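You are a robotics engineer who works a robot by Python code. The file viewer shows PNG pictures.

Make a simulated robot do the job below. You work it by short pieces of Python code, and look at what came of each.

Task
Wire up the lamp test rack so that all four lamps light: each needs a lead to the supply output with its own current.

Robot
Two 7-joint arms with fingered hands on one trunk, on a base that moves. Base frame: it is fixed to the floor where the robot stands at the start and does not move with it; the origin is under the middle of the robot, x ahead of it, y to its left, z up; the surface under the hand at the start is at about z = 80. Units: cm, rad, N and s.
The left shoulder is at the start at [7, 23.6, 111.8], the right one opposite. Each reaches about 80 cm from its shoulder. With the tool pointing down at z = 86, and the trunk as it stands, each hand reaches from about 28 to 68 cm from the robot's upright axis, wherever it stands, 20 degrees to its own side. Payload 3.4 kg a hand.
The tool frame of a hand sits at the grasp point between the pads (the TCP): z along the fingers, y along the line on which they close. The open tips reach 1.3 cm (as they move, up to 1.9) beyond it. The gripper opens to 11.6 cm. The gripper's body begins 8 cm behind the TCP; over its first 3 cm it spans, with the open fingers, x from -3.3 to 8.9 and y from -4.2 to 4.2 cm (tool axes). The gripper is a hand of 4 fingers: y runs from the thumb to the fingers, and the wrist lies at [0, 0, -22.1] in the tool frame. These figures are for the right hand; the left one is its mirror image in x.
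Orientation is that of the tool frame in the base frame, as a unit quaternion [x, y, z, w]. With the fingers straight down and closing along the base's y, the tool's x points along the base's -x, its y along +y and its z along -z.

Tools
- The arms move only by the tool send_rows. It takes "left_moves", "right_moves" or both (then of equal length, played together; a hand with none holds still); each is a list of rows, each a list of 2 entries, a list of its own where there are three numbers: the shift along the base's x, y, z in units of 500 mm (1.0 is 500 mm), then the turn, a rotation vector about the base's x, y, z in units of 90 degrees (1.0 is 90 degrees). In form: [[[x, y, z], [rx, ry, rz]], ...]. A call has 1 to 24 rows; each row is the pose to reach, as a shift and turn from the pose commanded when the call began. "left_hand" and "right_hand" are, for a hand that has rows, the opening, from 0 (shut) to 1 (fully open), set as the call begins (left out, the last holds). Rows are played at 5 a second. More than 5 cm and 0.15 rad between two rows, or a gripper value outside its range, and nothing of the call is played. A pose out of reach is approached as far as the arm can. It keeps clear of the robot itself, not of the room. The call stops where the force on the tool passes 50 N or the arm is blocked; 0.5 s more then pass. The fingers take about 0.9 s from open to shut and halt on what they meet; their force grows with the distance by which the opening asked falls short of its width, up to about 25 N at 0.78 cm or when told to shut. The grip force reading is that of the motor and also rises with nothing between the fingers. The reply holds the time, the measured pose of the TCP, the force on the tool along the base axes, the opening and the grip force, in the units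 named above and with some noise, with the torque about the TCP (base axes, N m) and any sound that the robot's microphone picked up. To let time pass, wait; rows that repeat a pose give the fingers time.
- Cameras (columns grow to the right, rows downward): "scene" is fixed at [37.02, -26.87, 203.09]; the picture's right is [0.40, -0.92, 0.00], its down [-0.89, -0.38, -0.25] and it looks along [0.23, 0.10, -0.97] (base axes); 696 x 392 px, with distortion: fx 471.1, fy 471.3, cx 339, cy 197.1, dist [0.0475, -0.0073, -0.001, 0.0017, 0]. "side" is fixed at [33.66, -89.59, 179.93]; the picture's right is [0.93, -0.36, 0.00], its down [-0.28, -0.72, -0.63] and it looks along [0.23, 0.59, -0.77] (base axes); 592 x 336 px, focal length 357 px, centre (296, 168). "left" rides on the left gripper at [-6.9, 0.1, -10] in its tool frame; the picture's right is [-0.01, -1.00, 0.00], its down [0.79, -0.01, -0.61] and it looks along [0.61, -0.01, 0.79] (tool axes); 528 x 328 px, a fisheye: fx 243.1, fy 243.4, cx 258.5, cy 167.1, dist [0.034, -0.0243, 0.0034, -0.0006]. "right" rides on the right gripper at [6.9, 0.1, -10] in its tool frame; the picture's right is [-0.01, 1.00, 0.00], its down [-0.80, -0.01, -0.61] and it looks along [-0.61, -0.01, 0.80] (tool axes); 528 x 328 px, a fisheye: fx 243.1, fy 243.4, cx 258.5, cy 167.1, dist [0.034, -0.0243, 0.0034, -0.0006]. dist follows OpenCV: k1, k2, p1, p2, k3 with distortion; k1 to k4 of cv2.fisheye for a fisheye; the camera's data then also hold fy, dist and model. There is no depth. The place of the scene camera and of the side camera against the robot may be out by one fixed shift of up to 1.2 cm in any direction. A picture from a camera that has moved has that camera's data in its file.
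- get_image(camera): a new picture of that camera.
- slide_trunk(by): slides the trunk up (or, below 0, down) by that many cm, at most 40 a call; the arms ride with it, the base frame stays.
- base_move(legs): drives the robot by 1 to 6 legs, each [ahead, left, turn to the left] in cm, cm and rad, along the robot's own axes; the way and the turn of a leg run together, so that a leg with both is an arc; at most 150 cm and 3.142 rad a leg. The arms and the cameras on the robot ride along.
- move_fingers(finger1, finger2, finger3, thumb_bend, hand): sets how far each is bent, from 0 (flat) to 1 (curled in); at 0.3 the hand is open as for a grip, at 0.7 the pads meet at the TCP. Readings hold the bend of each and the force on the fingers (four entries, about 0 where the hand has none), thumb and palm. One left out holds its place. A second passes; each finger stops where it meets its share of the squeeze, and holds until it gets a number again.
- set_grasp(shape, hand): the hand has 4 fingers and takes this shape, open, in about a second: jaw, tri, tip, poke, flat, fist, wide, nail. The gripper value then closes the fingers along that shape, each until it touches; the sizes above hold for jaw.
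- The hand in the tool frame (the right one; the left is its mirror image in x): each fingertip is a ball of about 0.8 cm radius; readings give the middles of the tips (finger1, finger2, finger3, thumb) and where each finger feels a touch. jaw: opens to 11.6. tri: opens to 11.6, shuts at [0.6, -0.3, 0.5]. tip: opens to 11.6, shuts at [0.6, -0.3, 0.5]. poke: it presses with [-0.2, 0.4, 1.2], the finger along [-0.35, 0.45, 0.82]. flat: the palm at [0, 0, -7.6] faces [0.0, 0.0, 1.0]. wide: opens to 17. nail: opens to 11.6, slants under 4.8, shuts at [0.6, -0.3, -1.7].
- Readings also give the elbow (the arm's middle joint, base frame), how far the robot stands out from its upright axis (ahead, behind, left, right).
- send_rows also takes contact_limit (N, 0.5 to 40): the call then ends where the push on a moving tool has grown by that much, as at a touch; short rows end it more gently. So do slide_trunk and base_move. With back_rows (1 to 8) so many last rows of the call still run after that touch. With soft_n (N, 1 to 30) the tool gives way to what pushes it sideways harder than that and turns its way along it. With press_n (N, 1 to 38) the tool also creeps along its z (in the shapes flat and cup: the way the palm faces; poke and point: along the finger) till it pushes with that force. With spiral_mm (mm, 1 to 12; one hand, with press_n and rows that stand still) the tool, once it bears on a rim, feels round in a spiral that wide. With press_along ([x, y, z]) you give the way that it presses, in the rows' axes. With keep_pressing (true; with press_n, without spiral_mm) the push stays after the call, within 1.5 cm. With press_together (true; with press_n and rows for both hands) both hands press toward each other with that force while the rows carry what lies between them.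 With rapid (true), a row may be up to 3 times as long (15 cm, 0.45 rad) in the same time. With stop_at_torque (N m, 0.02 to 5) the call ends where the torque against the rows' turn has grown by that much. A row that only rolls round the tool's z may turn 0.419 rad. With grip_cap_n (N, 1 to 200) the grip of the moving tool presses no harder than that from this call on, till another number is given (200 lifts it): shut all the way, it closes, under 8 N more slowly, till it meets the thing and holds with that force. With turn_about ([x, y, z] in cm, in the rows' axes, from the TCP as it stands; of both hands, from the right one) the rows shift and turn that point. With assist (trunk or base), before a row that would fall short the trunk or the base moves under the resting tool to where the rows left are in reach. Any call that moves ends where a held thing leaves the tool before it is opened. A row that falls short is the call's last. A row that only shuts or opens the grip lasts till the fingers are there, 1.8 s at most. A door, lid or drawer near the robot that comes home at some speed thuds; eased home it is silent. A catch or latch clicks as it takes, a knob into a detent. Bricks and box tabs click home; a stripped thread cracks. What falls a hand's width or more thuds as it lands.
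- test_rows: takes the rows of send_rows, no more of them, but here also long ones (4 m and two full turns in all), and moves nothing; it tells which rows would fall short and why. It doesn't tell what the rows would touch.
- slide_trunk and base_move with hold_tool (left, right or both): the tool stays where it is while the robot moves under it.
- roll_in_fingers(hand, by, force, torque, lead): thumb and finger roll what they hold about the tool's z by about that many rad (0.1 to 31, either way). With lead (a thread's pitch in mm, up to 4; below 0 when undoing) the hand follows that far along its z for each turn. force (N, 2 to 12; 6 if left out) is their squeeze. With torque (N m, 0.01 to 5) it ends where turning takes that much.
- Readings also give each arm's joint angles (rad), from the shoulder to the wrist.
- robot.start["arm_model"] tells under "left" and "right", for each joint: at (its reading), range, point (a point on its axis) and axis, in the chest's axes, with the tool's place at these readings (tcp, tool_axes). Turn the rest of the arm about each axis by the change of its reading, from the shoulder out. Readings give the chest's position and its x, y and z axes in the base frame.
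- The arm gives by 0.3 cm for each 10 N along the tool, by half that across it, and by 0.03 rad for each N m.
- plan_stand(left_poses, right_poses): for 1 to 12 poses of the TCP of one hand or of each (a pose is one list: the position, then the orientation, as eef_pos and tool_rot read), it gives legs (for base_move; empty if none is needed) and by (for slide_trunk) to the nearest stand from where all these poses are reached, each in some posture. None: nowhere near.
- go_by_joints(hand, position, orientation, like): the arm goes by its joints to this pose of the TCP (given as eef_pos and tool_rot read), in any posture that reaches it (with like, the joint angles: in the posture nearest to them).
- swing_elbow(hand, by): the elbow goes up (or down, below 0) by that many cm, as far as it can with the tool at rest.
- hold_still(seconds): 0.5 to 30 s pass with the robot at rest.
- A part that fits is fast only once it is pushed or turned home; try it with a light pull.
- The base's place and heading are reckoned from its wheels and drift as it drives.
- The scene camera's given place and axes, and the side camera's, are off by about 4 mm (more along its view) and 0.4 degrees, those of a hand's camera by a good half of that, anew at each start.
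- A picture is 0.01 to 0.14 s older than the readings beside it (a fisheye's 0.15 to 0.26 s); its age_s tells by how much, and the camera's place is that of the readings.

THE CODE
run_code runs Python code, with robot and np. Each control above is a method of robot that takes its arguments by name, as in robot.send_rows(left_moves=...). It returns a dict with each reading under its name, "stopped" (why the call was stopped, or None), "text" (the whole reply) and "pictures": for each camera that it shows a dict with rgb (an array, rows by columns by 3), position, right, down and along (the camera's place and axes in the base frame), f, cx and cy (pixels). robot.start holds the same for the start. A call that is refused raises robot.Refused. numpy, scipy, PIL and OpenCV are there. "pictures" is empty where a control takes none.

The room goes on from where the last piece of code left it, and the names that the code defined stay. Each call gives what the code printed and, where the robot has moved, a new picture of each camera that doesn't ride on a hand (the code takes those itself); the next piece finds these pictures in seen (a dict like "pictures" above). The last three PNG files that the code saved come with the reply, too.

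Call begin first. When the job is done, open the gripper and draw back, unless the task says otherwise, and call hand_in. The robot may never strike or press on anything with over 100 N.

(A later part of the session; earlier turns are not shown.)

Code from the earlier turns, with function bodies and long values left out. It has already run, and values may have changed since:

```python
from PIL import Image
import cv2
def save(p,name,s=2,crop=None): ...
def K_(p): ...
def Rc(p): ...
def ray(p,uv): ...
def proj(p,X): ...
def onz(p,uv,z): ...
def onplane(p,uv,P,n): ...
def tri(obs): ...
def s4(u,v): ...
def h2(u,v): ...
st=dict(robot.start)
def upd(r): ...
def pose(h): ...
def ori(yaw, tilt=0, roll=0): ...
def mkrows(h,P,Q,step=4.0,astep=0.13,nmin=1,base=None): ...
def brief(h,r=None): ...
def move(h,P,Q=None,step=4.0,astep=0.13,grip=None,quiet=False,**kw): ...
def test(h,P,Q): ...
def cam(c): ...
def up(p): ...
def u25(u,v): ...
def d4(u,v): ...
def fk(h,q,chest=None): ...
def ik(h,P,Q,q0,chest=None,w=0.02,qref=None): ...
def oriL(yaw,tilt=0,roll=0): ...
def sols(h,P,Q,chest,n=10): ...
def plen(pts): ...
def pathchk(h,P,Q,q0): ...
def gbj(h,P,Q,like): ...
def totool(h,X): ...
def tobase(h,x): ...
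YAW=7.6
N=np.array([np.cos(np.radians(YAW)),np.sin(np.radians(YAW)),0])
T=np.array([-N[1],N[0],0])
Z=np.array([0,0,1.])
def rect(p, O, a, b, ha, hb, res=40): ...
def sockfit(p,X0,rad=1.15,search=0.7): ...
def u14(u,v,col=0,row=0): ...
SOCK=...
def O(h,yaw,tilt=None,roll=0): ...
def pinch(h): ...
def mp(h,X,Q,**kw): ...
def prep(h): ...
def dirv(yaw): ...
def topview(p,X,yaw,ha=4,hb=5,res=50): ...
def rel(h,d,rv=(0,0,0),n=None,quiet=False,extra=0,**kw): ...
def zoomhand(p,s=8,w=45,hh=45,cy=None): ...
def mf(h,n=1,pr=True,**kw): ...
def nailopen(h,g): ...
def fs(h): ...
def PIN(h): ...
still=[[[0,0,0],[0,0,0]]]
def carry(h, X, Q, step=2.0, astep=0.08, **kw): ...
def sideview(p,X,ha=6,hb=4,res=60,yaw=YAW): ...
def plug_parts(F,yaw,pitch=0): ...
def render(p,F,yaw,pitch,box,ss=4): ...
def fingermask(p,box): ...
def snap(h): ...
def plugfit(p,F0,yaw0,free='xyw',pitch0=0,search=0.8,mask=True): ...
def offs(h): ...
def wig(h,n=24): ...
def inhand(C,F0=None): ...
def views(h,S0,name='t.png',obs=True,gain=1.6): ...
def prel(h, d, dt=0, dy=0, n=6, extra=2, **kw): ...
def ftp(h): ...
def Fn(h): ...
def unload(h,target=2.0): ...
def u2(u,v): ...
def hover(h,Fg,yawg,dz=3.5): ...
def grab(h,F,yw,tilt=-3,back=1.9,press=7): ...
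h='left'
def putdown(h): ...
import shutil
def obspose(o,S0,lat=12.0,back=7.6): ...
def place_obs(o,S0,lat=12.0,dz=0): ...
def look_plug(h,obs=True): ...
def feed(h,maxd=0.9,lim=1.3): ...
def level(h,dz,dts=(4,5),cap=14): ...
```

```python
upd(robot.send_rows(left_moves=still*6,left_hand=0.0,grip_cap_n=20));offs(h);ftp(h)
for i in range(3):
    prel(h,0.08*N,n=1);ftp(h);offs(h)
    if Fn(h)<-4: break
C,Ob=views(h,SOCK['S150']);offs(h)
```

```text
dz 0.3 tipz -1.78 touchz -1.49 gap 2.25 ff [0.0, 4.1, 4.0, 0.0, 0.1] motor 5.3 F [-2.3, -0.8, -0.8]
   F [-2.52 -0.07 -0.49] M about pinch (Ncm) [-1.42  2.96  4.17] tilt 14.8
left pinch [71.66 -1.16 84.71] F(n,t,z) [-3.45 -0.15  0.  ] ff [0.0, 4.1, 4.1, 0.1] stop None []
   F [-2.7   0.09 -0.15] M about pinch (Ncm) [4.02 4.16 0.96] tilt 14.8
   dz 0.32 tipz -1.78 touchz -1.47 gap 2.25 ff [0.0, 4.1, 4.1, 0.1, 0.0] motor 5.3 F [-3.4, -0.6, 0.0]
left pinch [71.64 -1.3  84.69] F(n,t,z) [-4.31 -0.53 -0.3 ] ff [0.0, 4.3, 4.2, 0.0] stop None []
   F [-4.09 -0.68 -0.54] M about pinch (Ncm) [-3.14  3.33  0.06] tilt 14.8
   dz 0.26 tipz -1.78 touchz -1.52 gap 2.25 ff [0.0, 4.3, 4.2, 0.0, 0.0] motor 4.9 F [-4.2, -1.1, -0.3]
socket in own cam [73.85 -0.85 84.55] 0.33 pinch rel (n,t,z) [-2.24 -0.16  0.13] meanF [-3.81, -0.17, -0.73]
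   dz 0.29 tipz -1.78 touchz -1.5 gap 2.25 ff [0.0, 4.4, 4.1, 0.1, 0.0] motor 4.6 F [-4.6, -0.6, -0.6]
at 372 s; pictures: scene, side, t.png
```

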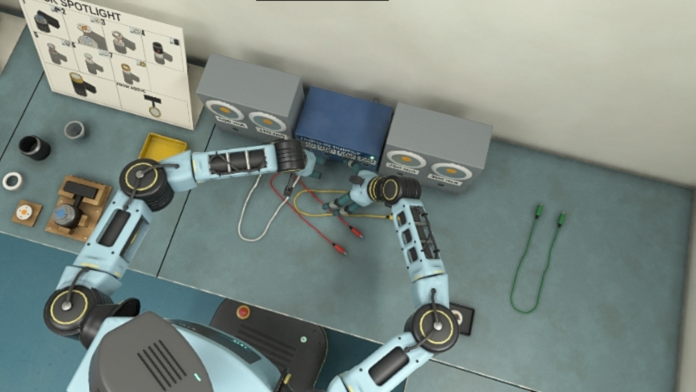

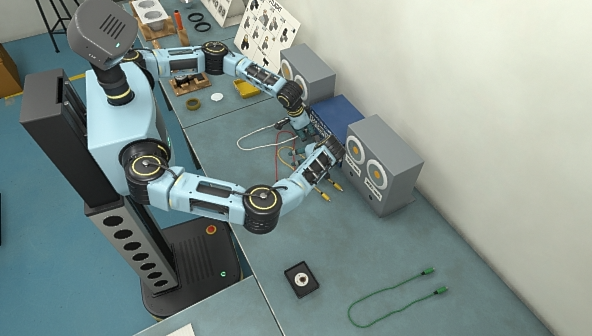

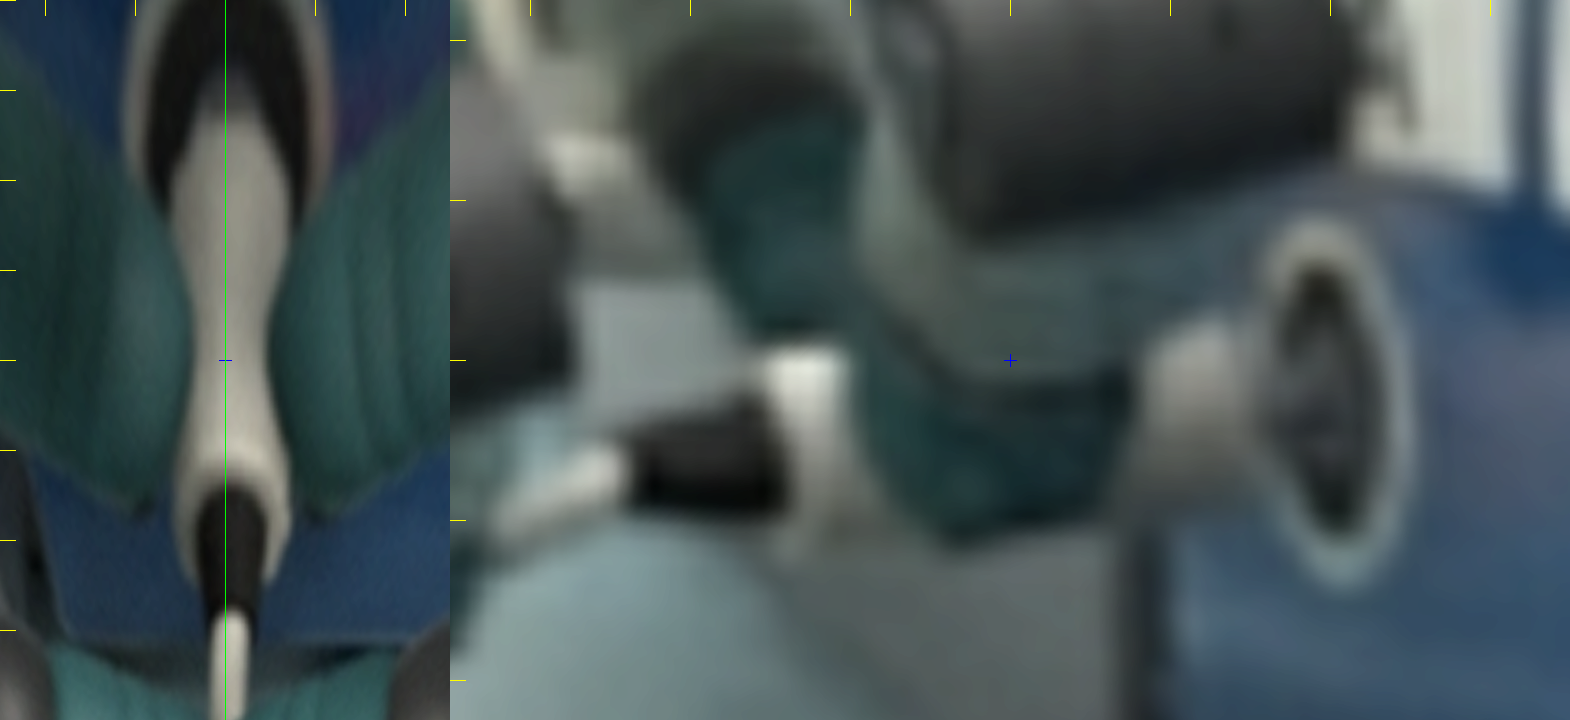

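```python
prel(h,-0.1*N,n=1);ftp(h)
upd(robot.send_rows(left_moves=still*4,left_hand=0.06,grip_cap_n=14));offs(h);ftp(h);print(st['left_fingertips'])
upd(robot.send_rows(left_moves=still*5,left_hand=0.0,grip_cap_n=14));offs(h);ftp(h)
C,Ob=views(h,SOCK['S150']);offs(h)
```

```text
left pinch [71.62 -1.31 84.71] F(n,t,z) [-2.52  0.03 -1.5 ] ff [0.0, 3.9, 3.7, 0.0] stop None []
   F [-2.22  0.5  -0.23] M about pinch (Ncm) [ 4.65  1.02 -0.63] tilt 14.8
   dz 0.17 tipz -1.67 touchz -1.5 gap 2.38 ff [0.0, 0.0, 0.1, 0.0, 0.0] motor 0.0 F [-0.4, -0.1, 0.0]
   F [-0.46  0.02 -0.03] M about pinch (Ncm) [-1.94  1.23  1.98] tilt 14.7
[[-1.94, 1.18, -1.79], [1.9, 1.19, -1.67], [1.86, -1.19, -1.67], [-1.86, -1.16, -1.73]]
   dz 0.28 tipz -1.78 touchz -1.5 gap 1.03 ff [0.0, 0.0, 0.0, 0.0, 0.1] motor 14.6 F [0.3, 0.3, 0.0]
   F [ 0.02 -0.01 -0.29] M about pinch (Ncm) [-0.89  0.68 -0.98] tilt 14.7
socket in own cam [73.79 -0.42 83.89] 0.13 pinch rel (n,t,z) [-2.26 -0.18  0.17] meanF [-0.21, 0.05, 0.16]
   dz 0.28 tipz -1.78 touchz -1.5 gap 1.03 ff [0.1, 0.0, 0.1, 0.0, 0.1] motor 13.8 F [-0.3, 0.4, 0.6]
at 376 s; pictures: scene, side, t.png
```

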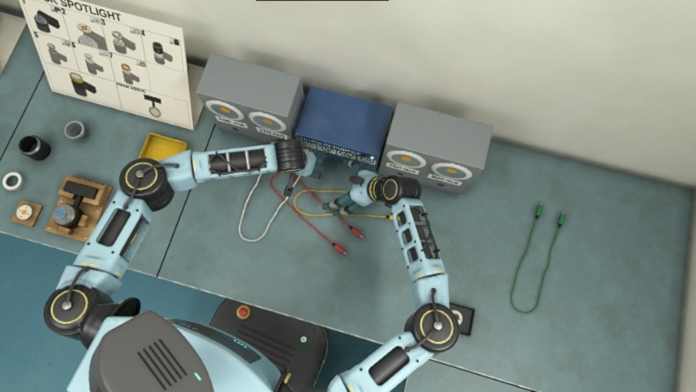

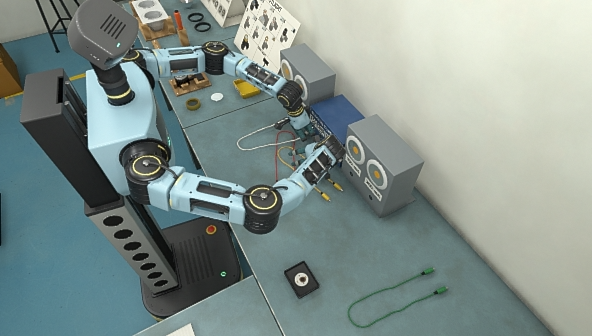

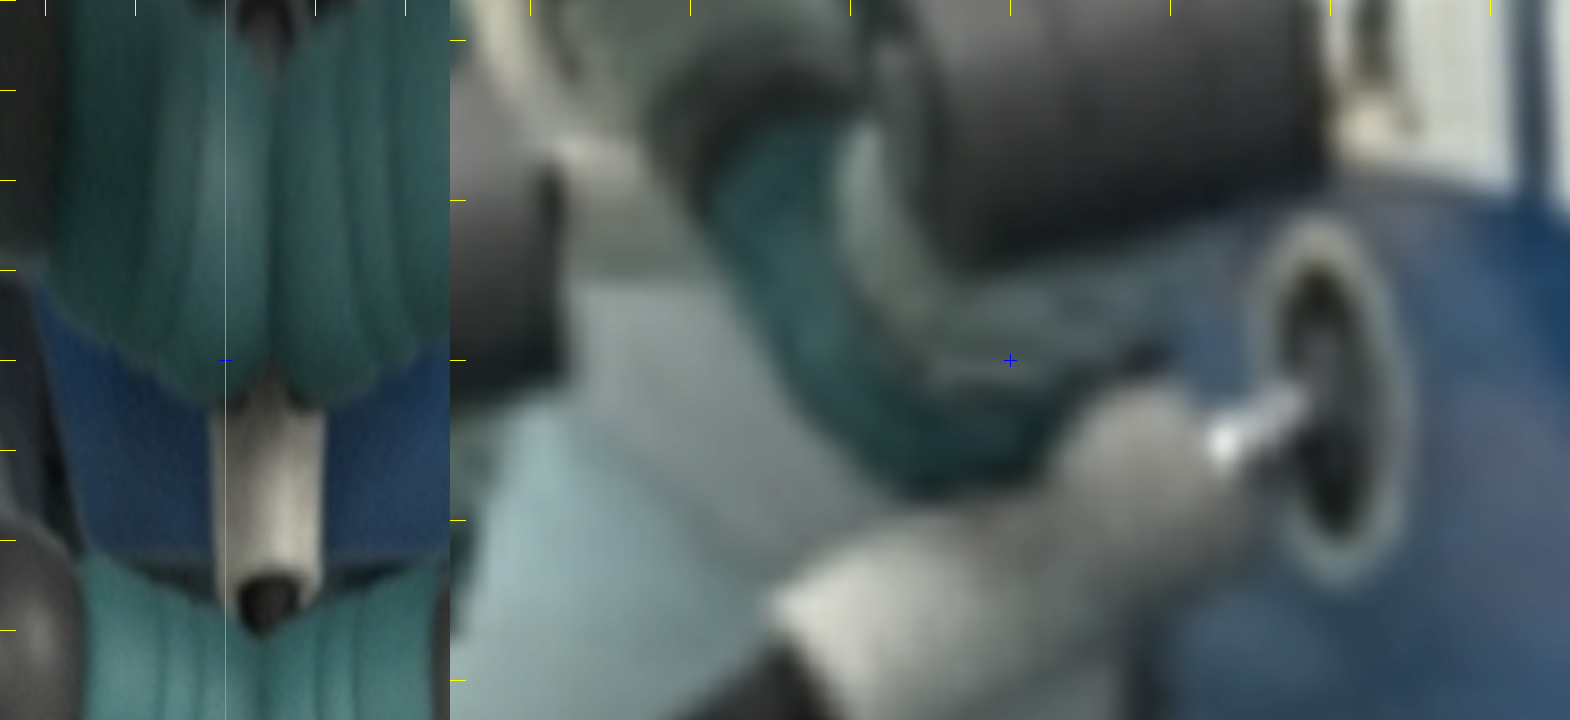

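```python
upd(robot.send_rows(left_moves=still*4,left_hand=0.19))
prel(h,-0.35*N+[0,0,-1.45],dt=10,n=8)
C=snap(h);Ob=cam('right')
Image.fromarray(np.hstack([cv2.resize(zoomhand(C,5),(600,600)),np.clip(sideview(Ob,SOCK['S150']-3*N-Z,5,3,100)*1.4,0,255).astype(np.uint8)])).save('t.png')
```

```text
left pinch [71.31 -1.36 83.22] F(n,t,z) [0.98 0.57 0.6 ] ff [0.1, 0.1, 0.0, 0.1] stop None []
at 380 s; pictures: scene, side, t.png
```

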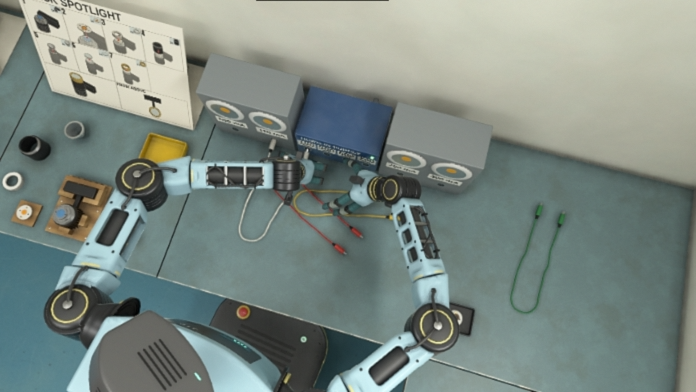

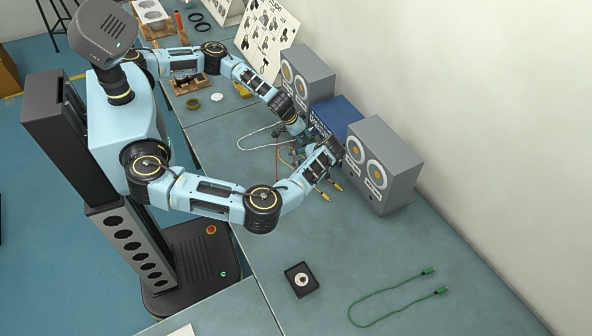

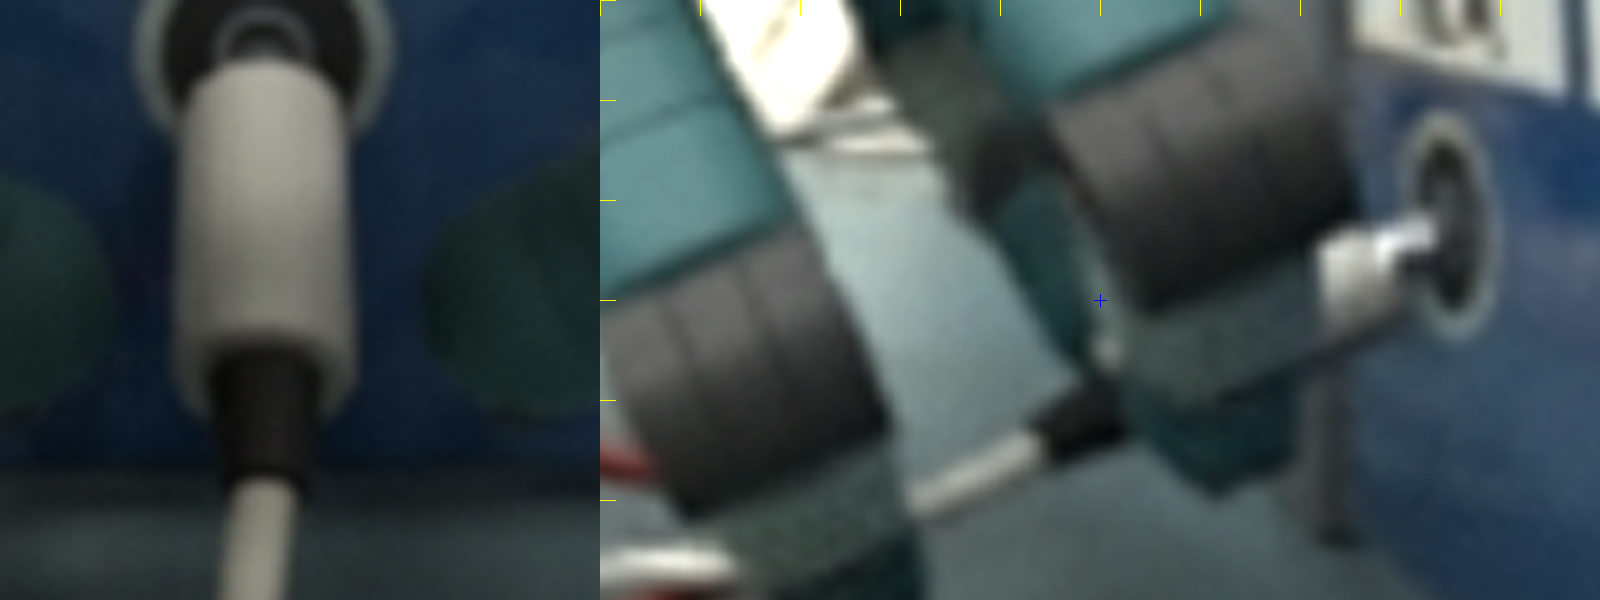

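```python
prel(h,[0,0,0.08]-0.04*N,n=1)
upd(robot.send_rows(left_moves=still*7,left_hand=0.0,grip_cap_n=5));offs(h);ftp(h);print(st['left_fingertips'])
prel(h,-1.0*N+[0,0,-0.3],n=3)
carry(h,SOCK['S150']-6*N+[0,0,0.3],O(h,YAW,6),step=0.5,astep=0.05);offs(h)
dy=look_plug(h)
```

```text
left pinch [71.44 -1.31 83.5 ] F(n,t,z) [0.35 0.36 0.  ] ff [0.0, 0.0, 0.1, 0.0] stop None []
   dz 0.62 tipz -1.79 touchz -1.17 gap 1.93 ff [0.0, 2.5, 1.9, 0.0, 0.0] motor 4.6 F [-0.9, -0.9, -0.7]
   F [-0.2   0.12  0.21] M about pinch (Ncm) [ 0.02 -1.31 -5.11] tilt 24.7
[[-1.92, 0.63, -1.47], [1.88, 0.96, -1.83], [1.94, -0.97, -1.75], [-1.92, -0.44, -1.61]]
left pinch [70.33 -1.47 83.05] F(n,t,z) [ 0.16 -0.32 -0.8 ] ff [0.0, 0.0, 0.0, 0.0] stop None []
left pinch [68.03 -1.71 85.02] F [0.5, 0.2, -0.1] ff [0.0, 0.1, 0.0, 0.0] stop None
   dz 0.78 tipz -1.96 touchz -1.17 gap 1.61 ff [0.0, 0.1, 0.0, 0.0, 0.0] motor 5.1 F [0.5, 0.2, -0.1]
own fit: face rel pinch (n,t,z) [ 2.37 -0.29 -0.1 ] yaw in hand 5.9 pitch in hand 1.5 295
at 388 s; pictures: scene, side, t.png
```

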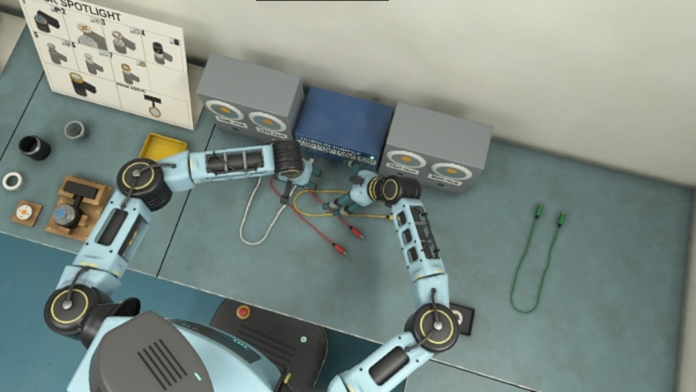

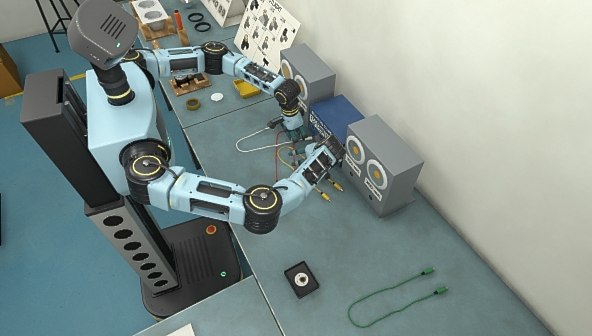

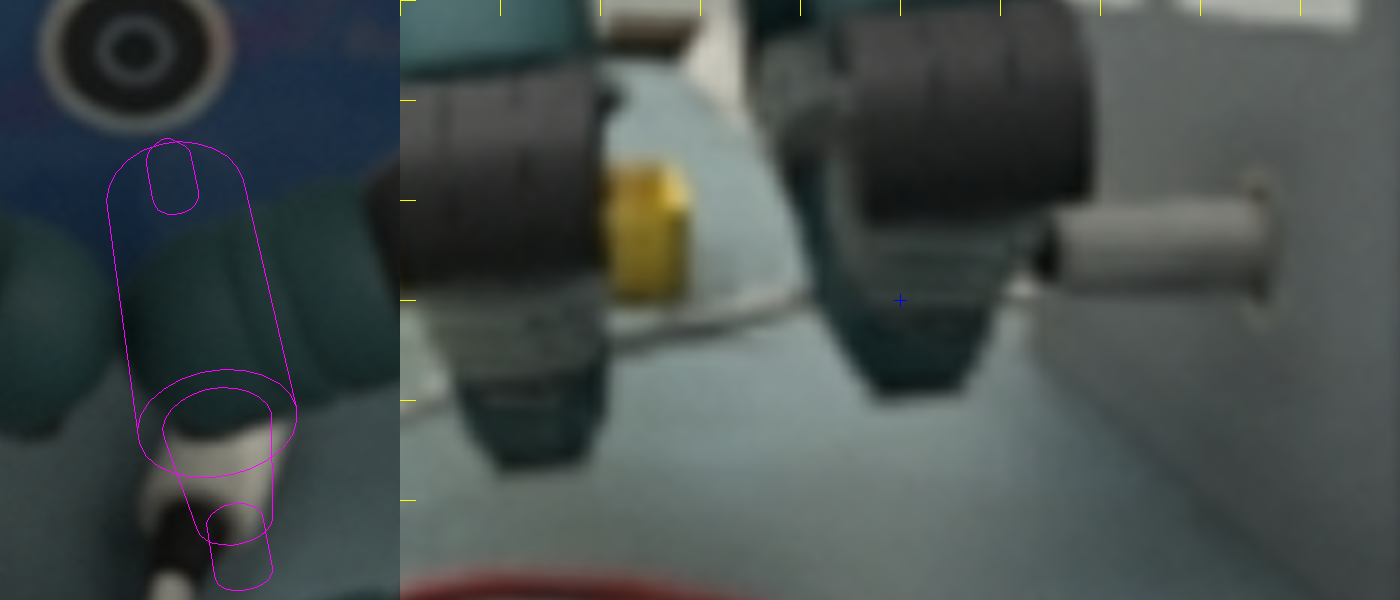

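```python
upd(robot.send_rows(left_moves=still*3,left_hand=0.2))
rel(h,-2*N+[0,0,1.5])
C=snap(h);save(up(C),'l.png',2)
```

```text
left pinch [65.87 -1.87 86.41] F [0.4, -0.4, -0.4] ff [0.0, 0.0, 0.0, 0.1, 0.0, 0.0] stop None
at 390 s; pictures: scene, side, l.png
```

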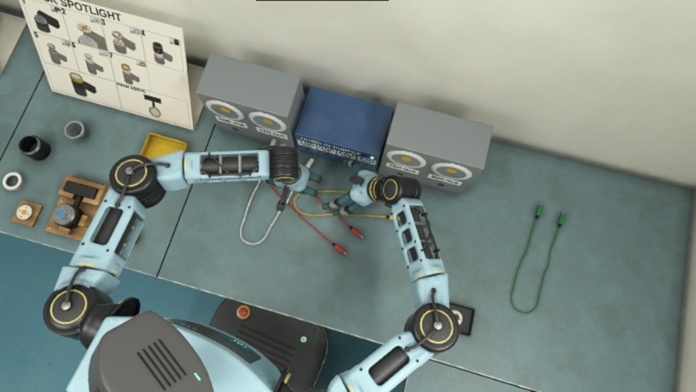

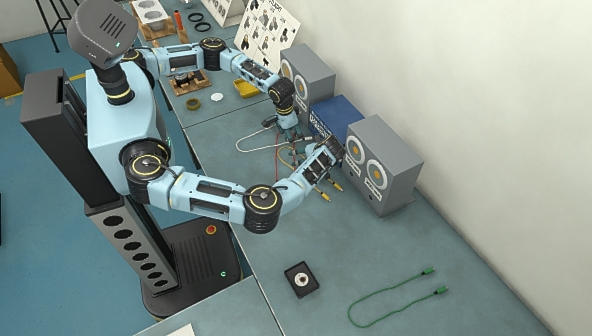

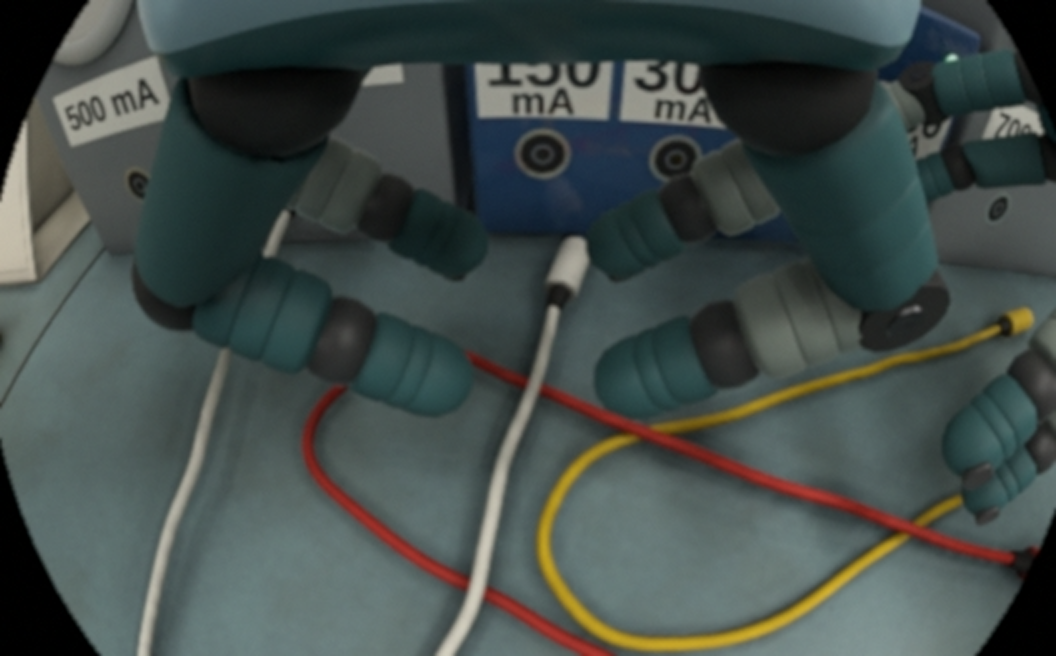

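```python
Fg=onz(C,u2(574,250),80.6);Bg=onz(C,u2(557,300),80.6);yg=np.degrees(np.arctan2(*(Fg-Bg)[[1,0]]));print(Fg,yg)
F,yw,_,c,im=plugfit(C,Fg,yg,search=0.6);print(F,yw,c,'dist to panel',(SOCK['S150']-F)@N)
move('right',np.array(st['right_eef_pos'])-2.5*T-1*N,pose('right')[1],quiet=True)
PZ=0.5
def prepjaw(h):
    upd(robot.send_rows(**{h+'_moves':still*4,h+'_hand':0.22}))
    for i in range(3): upd(robot.move_fingers(finger2=0.63,finger3=0.63,hand=h))
    print(st[h+'_fingertips'])
prepjaw(h)
Xp=F-1.8*dirv(yw)
mp(h,[Xp[0]-1.5,Xp[1],84],O(h,yw,16),quiet=True)
mp(h,[Xp[0],Xp[1],82.8],O(h,yw,16),contact_limit=3)
C=snap(h);F2,yw2,_,c,im=plugfit(C,F,yw,search=0);print(F2,yw2,c,F2-1.8*dirv(yw2)-pinch(h))
Image.fromarray(np.hstack([im,cv2.resize(up(C),(966,600),interpolation=cv2.INTER_CUBIC)])).save('t.png')
```

```text
[73.22 -2.35 80.6 ] -6.941196236188477
[73.21 -2.43 80.6 ] -7.766030088304847 146.89850884297022 dist to panel 0.8394099753974896
[[-1.92, 2.08, -1.74], [1.88, 1.01, -1.01], [1.89, -1.1, -1.05], [-1.89, -1.99, -1.83]]
left p [69.39 -2.16 82.81] z [ 0.27 -0.04 -0.96] y [-0.13 -0.99 -0.  ] F [-0.1, -0.6, 0.0] w 2.63 ff 0.0 stop None t 399.3
[72.93 -2.34 80.6 ] -8.337654623867753 156.91309779143148 [-0.2   0.33 -2.26]
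at 400 s; pictures: scene, side, t.png
```

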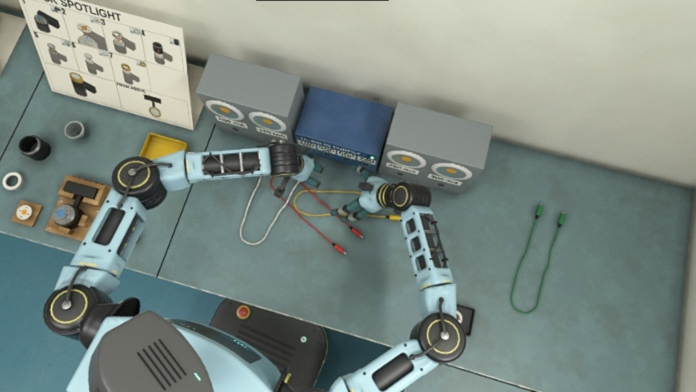

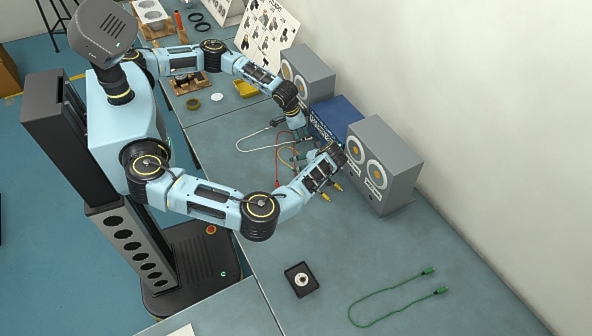

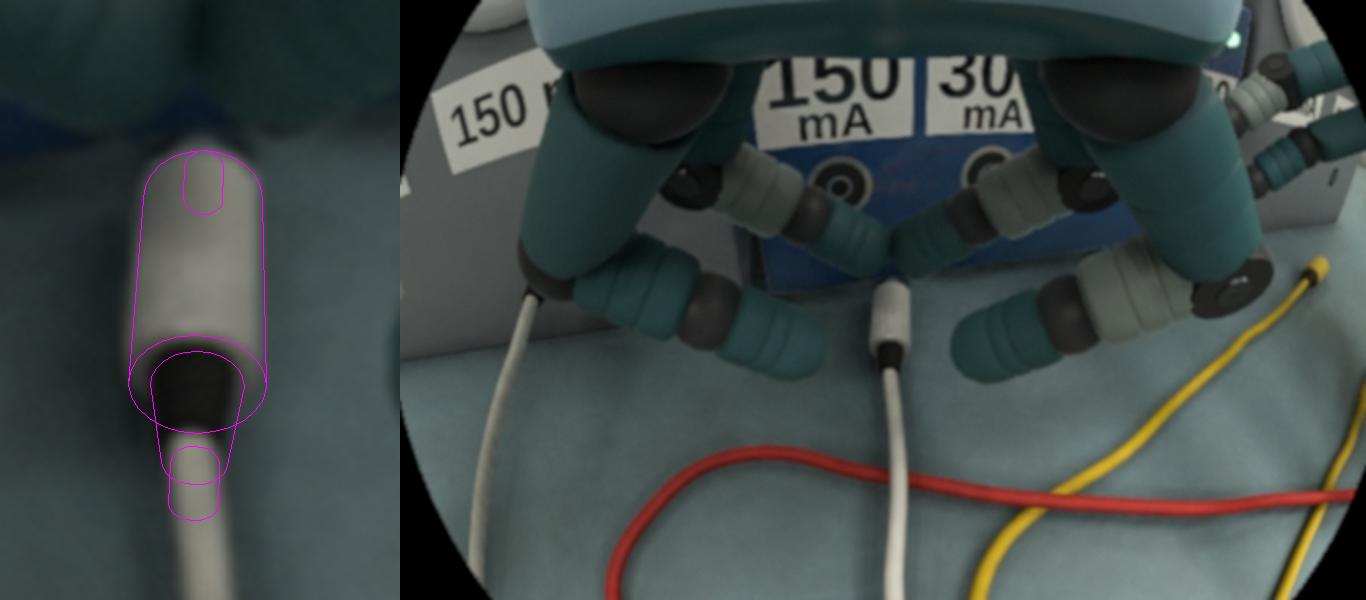

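```python
prel(h,[0,0,1.0]-0.5*N,n=2)
mf(h,2,finger2=0.55,finger3=0.55);mf(h,2,finger2=0.635,finger3=0.635)
C=snap(h);F2,yw2,_,c,im=plugfit(C,F2,yw2,search=0);d=F2-1.8*dirv(yw2)-pinch(h);print(F2,yw2,c,d)
d[2]=81.6-pinch(h)[2];prel(h,d,n=5,contact_limit=3)
r=rel(h,[0,0,-1.0],n=10,contact_limit=2.0);fs(h)
C=snap(h);Image.fromarray(np.hstack([zoomhand(C,5),cv2.resize(up(C),(724,450),interpolation=cv2.INTER_CUBIC)])).save('t.png')
```

```text
left pinch [70.83 -2.42 83.68] F(n,t,z) [-0.37  0.25  0.1 ] ff [0.1, 0.0, 0.0, 0.0] stop None []
{'finger2': 0.55, 'finger3': 0.55} [[2.08, -1.74], [1.84, -0.28], [-1.77, -0.22], [-1.99, -1.83]] [0.66, 0.65, 0.65, 0.48] [0.0, 0.1, 0.0, 0.1, 0.0]
{'finger2': 0.55, 'finger3': 0.55} [[2.08, -1.74], [2.17, 0.07], [-2.38, 0.04], [-1.99, -1.83]] [0.66, 0.61, 0.61, 0.48] [0.1, 0.0, 0.0, 0.1, 0.0]
{'finger2': 0.635, 'finger3': 0.635} [[2.08, -1.74], [2.0, 0.08], [-1.97, 0.11], [-1.99, -1.83]] [0.66, 0.63, 0.63, 0.48] [0.0, 0.0, 0.0, 0.1, 0.0]
{'finger2': 0.635, 'finger3': 0.635} [[2.08, -1.74], [1.56, 0.11], [-1.66, 0.09], [-1.99, -1.83]] [0.66, 0.66, 0.65, 0.48] [0.0, 0.0, 0.0, 0.0, 0.0]
[73.02 -2.41 80.6 ] -8.522925953279474 180.18171886265654 [ 0.43  0.28 -3.08]
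left pinch [71.25 -1.98 81.8 ] F(n,t,z) [-0.52 -0.13  1.5 ] ff [0.0, 0.1, 0.0, 0.0] stop None []
left pinch [71.42 -2.07 80.97] F [-1.3, 0.7, 0.1] ff [0.1, 0.1, 0.1, 0.0, 0.1, 0.0] stop stopped in row 10 (left hand): the force on the tool changed by as much as was asked; the commanded pose now lies on the row's line, as far along as the tool got
  tips [[1.93, 1.93, 0.53], [1.88, -1.72, 0.55]] [0.1, 0.1, 0.1, 0.0] [None, [2.14, 0.46, -1.17], [2.12, -0.59, -1.18], None] [-1.3, 0.7, 0.1]
at 413 s; pictures: scene, side, t.png
```

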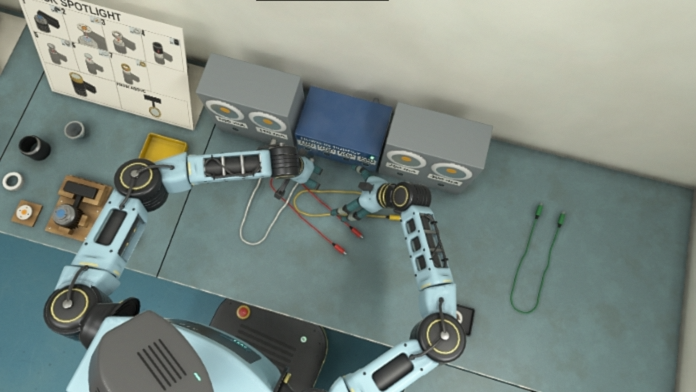

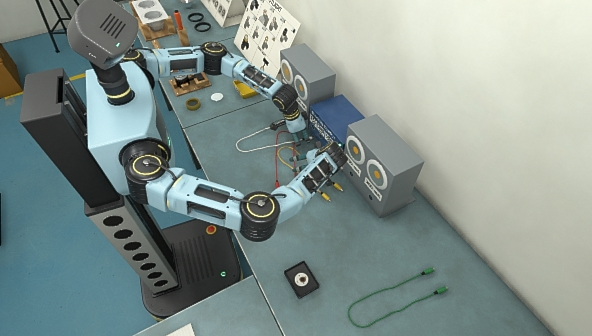

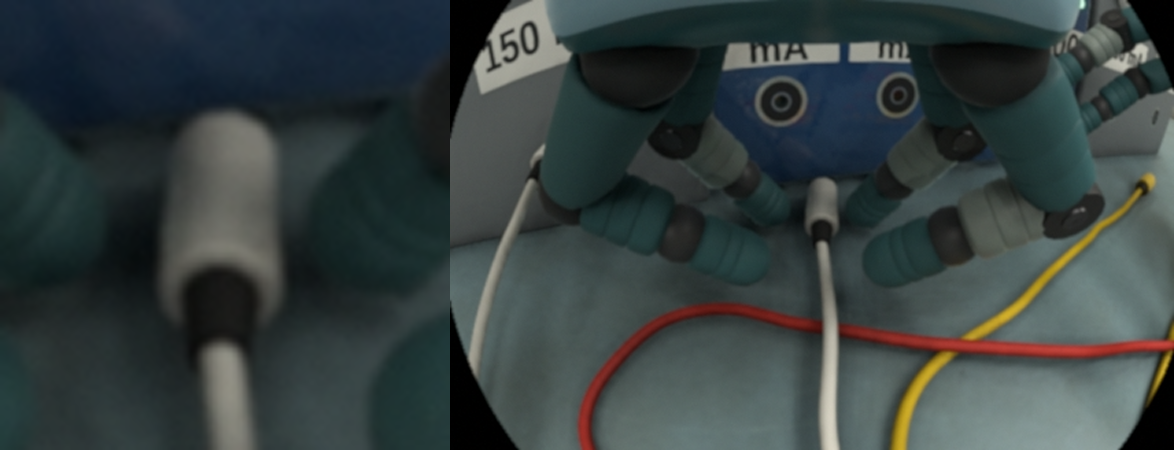

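```python
upd(robot.send_rows(left_moves=still*2,grip_cap_n=200))
mf(h,2,finger2=0.658,finger3=0.658)
for i in range(6):
    rel(h,[0,0,-0.08],n=1,extra=3,quiet=True);print(st[h+'_mean force'],st[h+'_finger forces'][1:3],np.array(st[h+'_fingertips'])[1:3,1:].tolist())
    if st[h+'_mean force'][2]>6.5: break
ims=[zoomhand(snap(h),5)];print(pinch(h))
mf(h,2,finger2=0.676,finger3=0.676);print(st[h+'_ft_force']);ims.append(zoomhand(snap(h),5))
rel(h,[0,0,1.0]-0.3*N,n=4);offs(h);ims.append(zoomhand(snap(h),5))
Image.fromarray(np.clip(np.hstack(ims)*1.5,0,255).astype(np.uint8)).save('t.png')
```

```text
{'finger2': 0.658, 'finger3': 0.658} [[2.08, -1.74], [1.6, 0.44], [-1.54, 0.53], [-1.99, -1.83]] [0.66, 0.65, 0.65, 0.48] [0.0, 0.0, 0.0, 0.0, 0.0]
{'finger2': 0.658, 'finger3': 0.658} [[2.08, -1.74], [1.6, 0.44], [-1.54, 0.53], [-1.99, -1.83]] [0.66, 0.65, 0.65, 0.48] [0.0, 0.0, 0.0, 0.1, 0.1]
[0.2, -0.15, 1.77] [2.8, 0.0] [[1.51, 0.51], [-1.54, 0.53]]
[0.2, -0.15, 1.77] [0.0, 0.8] [[1.76, 0.38], [-1.46, 0.35]]
[-0.36, 0.14, 1.45] [0.9, 0.5] [[1.5, 0.47], [-1.58, 0.53]]
[-0.21, -0.46, 1.98] [0.0, 0.6] [[1.54, 0.37], [-1.49, 0.39]]
[0.07, -0.13, 0.91] [1.3, 0.0] [[1.49, 0.44], [-1.49, 0.39]]
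[0.4, -0.11, 3.21] [0.0, 3.9] [[1.57, 0.49], [-1.51, 0.57]]
[71.38 -2.25 81.05]
{'finger2': 0.676, 'finger3': 0.676} [[2.08, -1.74], [1.24, 0.4], [-1.46, 0.44], [-1.99, -1.83]] [0.66, 0.67, 0.67, 0.48] [0.0, 4.3, 0.7, 0.0, 0.0]
{'finger2': 0.676, 'finger3': 0.676} [[2.08, -1.74], [1.01, 0.66], [-1.46, 0.57], [-1.99, -1.83]] [0.66, 0.68, 0.65, 0.48] [0.1, 2.9, 7.2, 0.1, 0.1]
[-1.5, 1.9, 7.6]
left pinch [71.22 -2.08 82.  ] F [0.8, 0.8, 0.7] ff [0.0, 0.0, 0.0, 0.0, 0.0, 0.0] stop None
   no touch [0.0, 0.0, 0.0, 0.0, 0.0, 0.0] [None, [1.45, 1.37, 1.1], None, None]
at 429 s; pictures: scene, side, t.png
```

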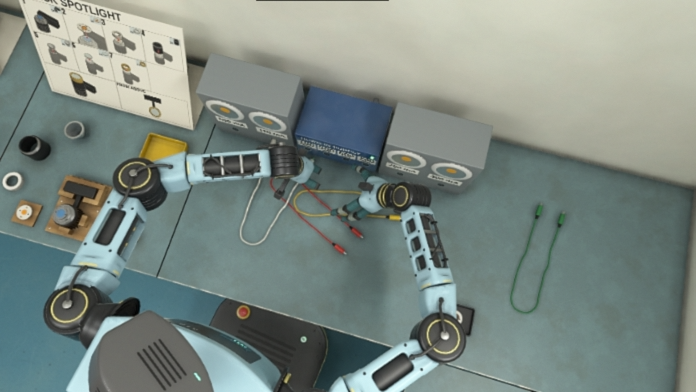

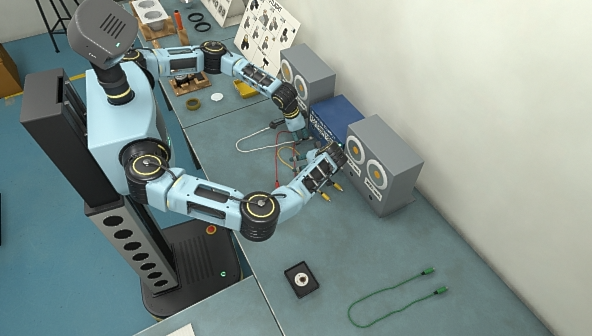

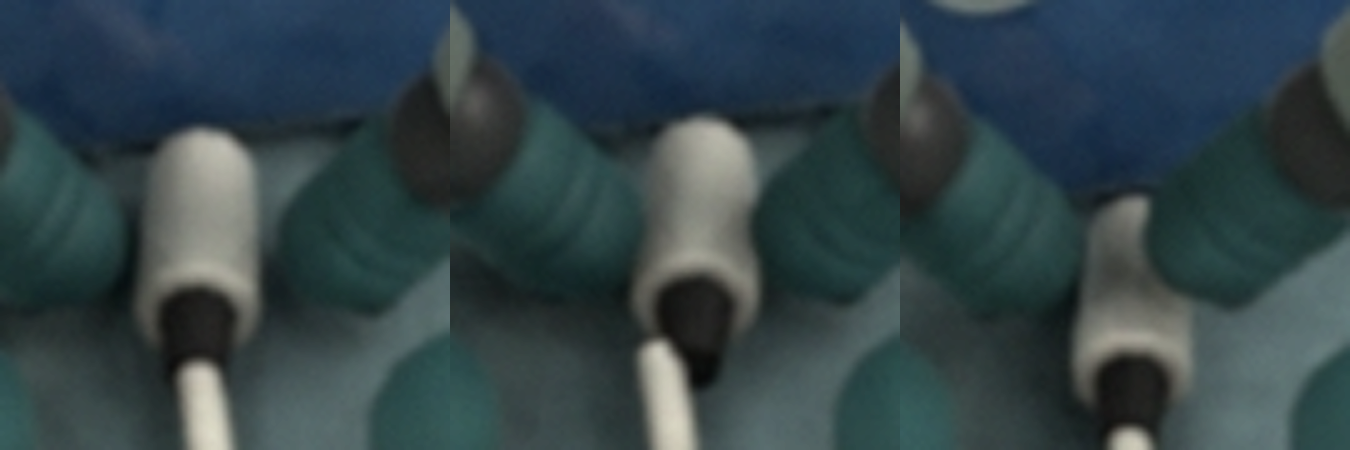

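```python
mf(h,2,finger2=0.635,finger3=0.635)
C=snap(h);F2,yw2,_,c,im=plugfit(C,F2,yw2,search=0.4);d=F2-1.7*dirv(yw2)-pinch(h);print(F2,yw2,c,d)
d[2]=81.15-pinch(h)[2];prel(h,d,n=5,contact_limit=3);ftp(h)
mf(h,1,finger2=0.675,finger3=0.675)
ims=[zoomhand(snap(h),5)]
prel(h,-2.1*N,dy=6,n=8);offs(h)
ims.append(zoomhand(snap(h),5))
mf(h,1,finger2=0.62,finger3=0.62)
rel(h,[0,0,4]-1*N,n=4)
C=snap(h)
Image.fromarray(np.clip(np.hstack(ims+[cv2.resize(up(C),(724,450),interpolation=cv2.INTER_CUBIC)])*1.3,0,255).astype(np.uint8)).save('t.png')
```

```text
{'finger2': 0.635, 'finger3': 0.635} [[2.08, -1.74], [1.73, 0.51], [-1.82, 0.54], [-1.99, -1.83]] [0.66, 0.63, 0.63, 0.48] [0.0, 0.0, 0.0, 0.0, 0.0]
{'finger2': 0.635, 'finger3': 0.635} [[2.08, -1.74], [1.73, 0.51], [-1.82, 0.54], [-1.99, -1.83]] [0.66, 0.63, 0.63, 0.48] [0.1, 0.0, 0.1, 0.0, 0.1]
[72.75 -2.53 80.6 ] -8.898022599709963 115.20754897956162 [-0.13 -0.19 -1.41]
left pinch [70.87 -2.35 80.97] F(n,t,z) [-0.86  1.12  1.  ] ff [0.1, 0.4, 0.0, 0.0] stop None []
   F [ 0.34 -0.3  -0.06] M about pinch (Ncm) [-3.02  0.27  1.39] tilt 15.3
{'finger2': 0.675, 'finger3': 0.675} [[2.08, -1.74], [1.17, 0.46], [-1.12, 0.39], [-1.99, -1.83]] [0.66, 0.67, 0.67, 0.48] [0.1, 4.9, 2.8, 0.0, 0.0]
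left pinch [68.81 -2.71 81.21] F(n,t,z) [ 0.73  0.2  -0.3 ] ff [0.0, 1.8, 1.9, 0.1] stop stopped in row 10 (left hand): the held thing left the tool; the commanded pose is now the measured one []
   dz 0.22 tipz 0.48 touchz 0.7 gap 2.34 ff [0.0, 1.8, 1.9, 0.1, 0.0] motor 1.7 F [0.7, 0.3, -0.3]
{'finger2': 0.62, 'finger3': 0.62} [[2.08, -1.74], [2.06, 0.47], [-1.97, 0.53], [-1.99, -1.83]] [0.66, 0.61, 0.62, 0.48] [0.0, 0.0, 0.0, 0.1, 0.0]
left pinch [67.88 -2.71 85.13] F [0.1, 0.4, 0.6] ff [0.0, 0.0, 0.0, 0.0, 0.1, 0.0] stop None
at 440 s; pictures: scene, side, t.png
```

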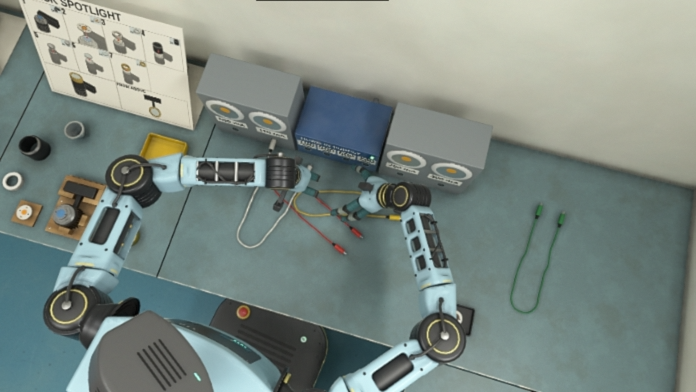

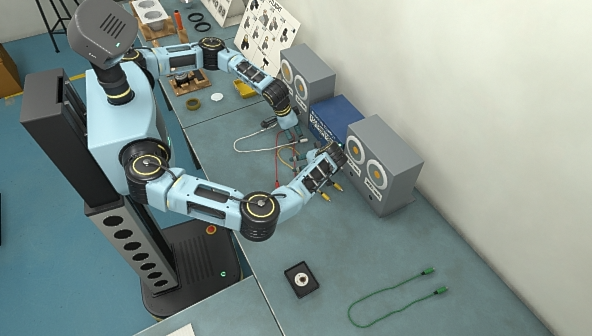

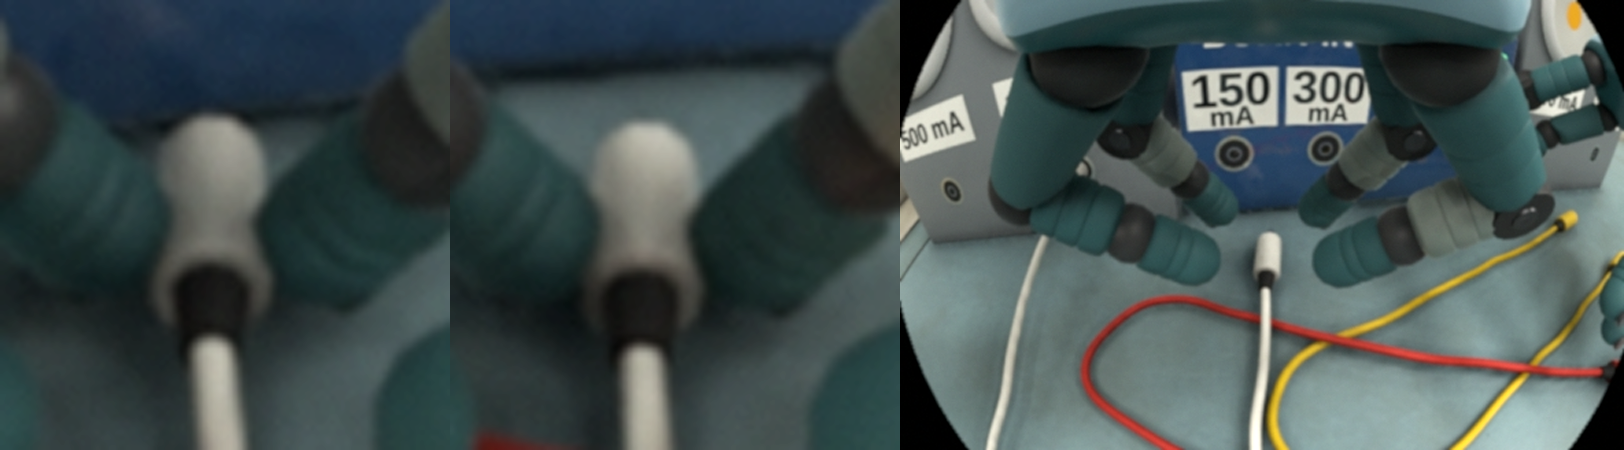

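```python
PZ=-1.75
nailopen(h,0.2)
Fg=F2-2.1*N
mp(h,[Fg[0]-3,Fg[1],85],O(h,-3,0),quiet=True)
C=snap(h);F,yw,_,c,im=plugfit(C,Fg,-3,search=0.6);print(F,yw,c,'dist',(SOCK['S150']-F)@N)
tv=topview(C,F-3*dirv(yw)-[0,0,0.3],yw,7,6,50)
Image.fromarray(np.hstack([im,tv])).save('t.png')
```

```text
[[-1.86, 2.06, -1.64], [2.0, 1.99, -1.7], [1.93, -2.07, -1.65], [-1.88, -2.0, -1.72]] [0.67, 0.67, 0.67, 0.48]
[70.96 -2.69 80.6 ] -4.096902752053782 107.45045603828959 dist 3.109012473184308
at 445 s; pictures: scene, side, t.png
```

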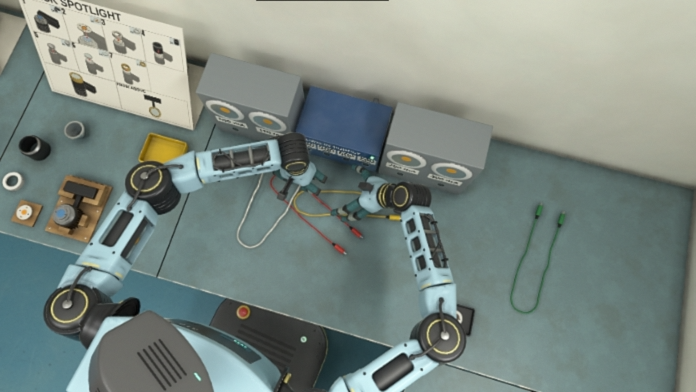

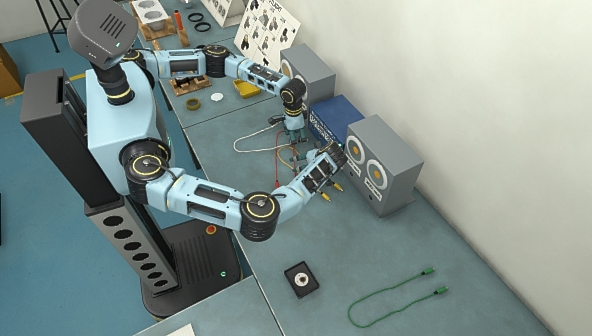

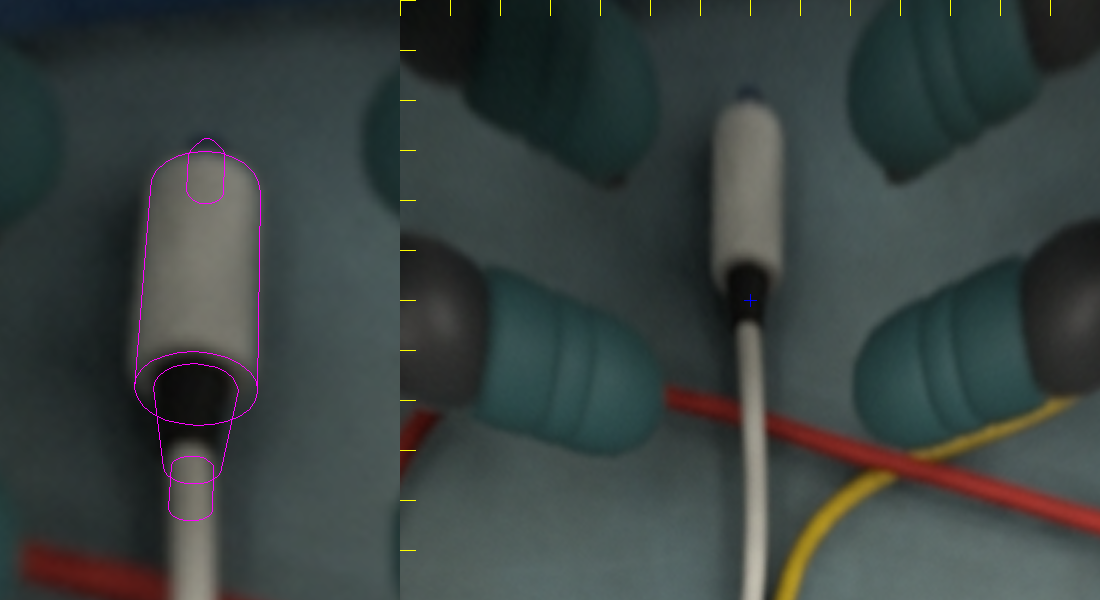

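```python
upd(robot.send_rows(left_moves=still*1,grip_cap_n=5))
grab(h,F,yw,-5,back=2.0,press=8);shutil.copy('t.png','t0.png')
carry(h,SOCK['S150']-7*N+[0,0,0.6],O(h,YAW,0));offs(h)
place_obs('right',SOCK['S150'])
dy=look_plug(h)
```

```text
refit [71.11 -2.79 80.6 ] -3.8 shift [ 0.01 -0.03 -1.3 ]
left pinch [69.27 -2.56 81.44] F(n,t,z) [-0.07  0.21  0.1 ] ff [0.1, 0.1, 0.0, 0.1] stop None []
touch z 80.98031089457129 [0.1, 0.0, 0.0, 0.0, 0.0, 0.0]
[0.1, 2.4, 2.3, 0.0, 0.0, 0.0] [None, [2.35, 1.49, -0.92], [2.3, -1.44, -0.9], None]
   dz 0.43 tipz -1.84 touchz -1.41 gap 2.5 ff [0.0, 8.0, 7.9, 0.1, 0.0] motor 4.6 F [0.6, -0.8, 9.3]
   dz 0.2 tipz -1.84 touchz -1.64 gap 2.5 ff [0.0, 4.3, 4.1, 0.1, 0.0] motor 4.4 F [-0.6, -0.3, -0.5]
left pinch [66.83 -1.84 85.26] F [-0.1, 0.0, 0.0] ff [0.0, 4.1, 4.2, 0.0] stop None
   dz 0.24 tipz -1.84 touchz -1.6 gap 2.5 ff [0.0, 4.1, 4.2, 0.0, 0.0] motor 5.0 F [-0.1, 0.0, 0.0]
right p [ 67.8  -13.97  85.66] z [ 0.    0.64 -0.77] y [-1.    0.01  0.  ] F [0.2, -0.7, 0.1] w 11.59 ff 0.0 stop None t 460.2
own fit: face rel pinch (n,t,z) [ 1.66  0.06 -0.1 ] yaw in hand -0.1 pitch in hand -0.8 126
at 461 s; pictures: scene, side, t0.png, t.png
```

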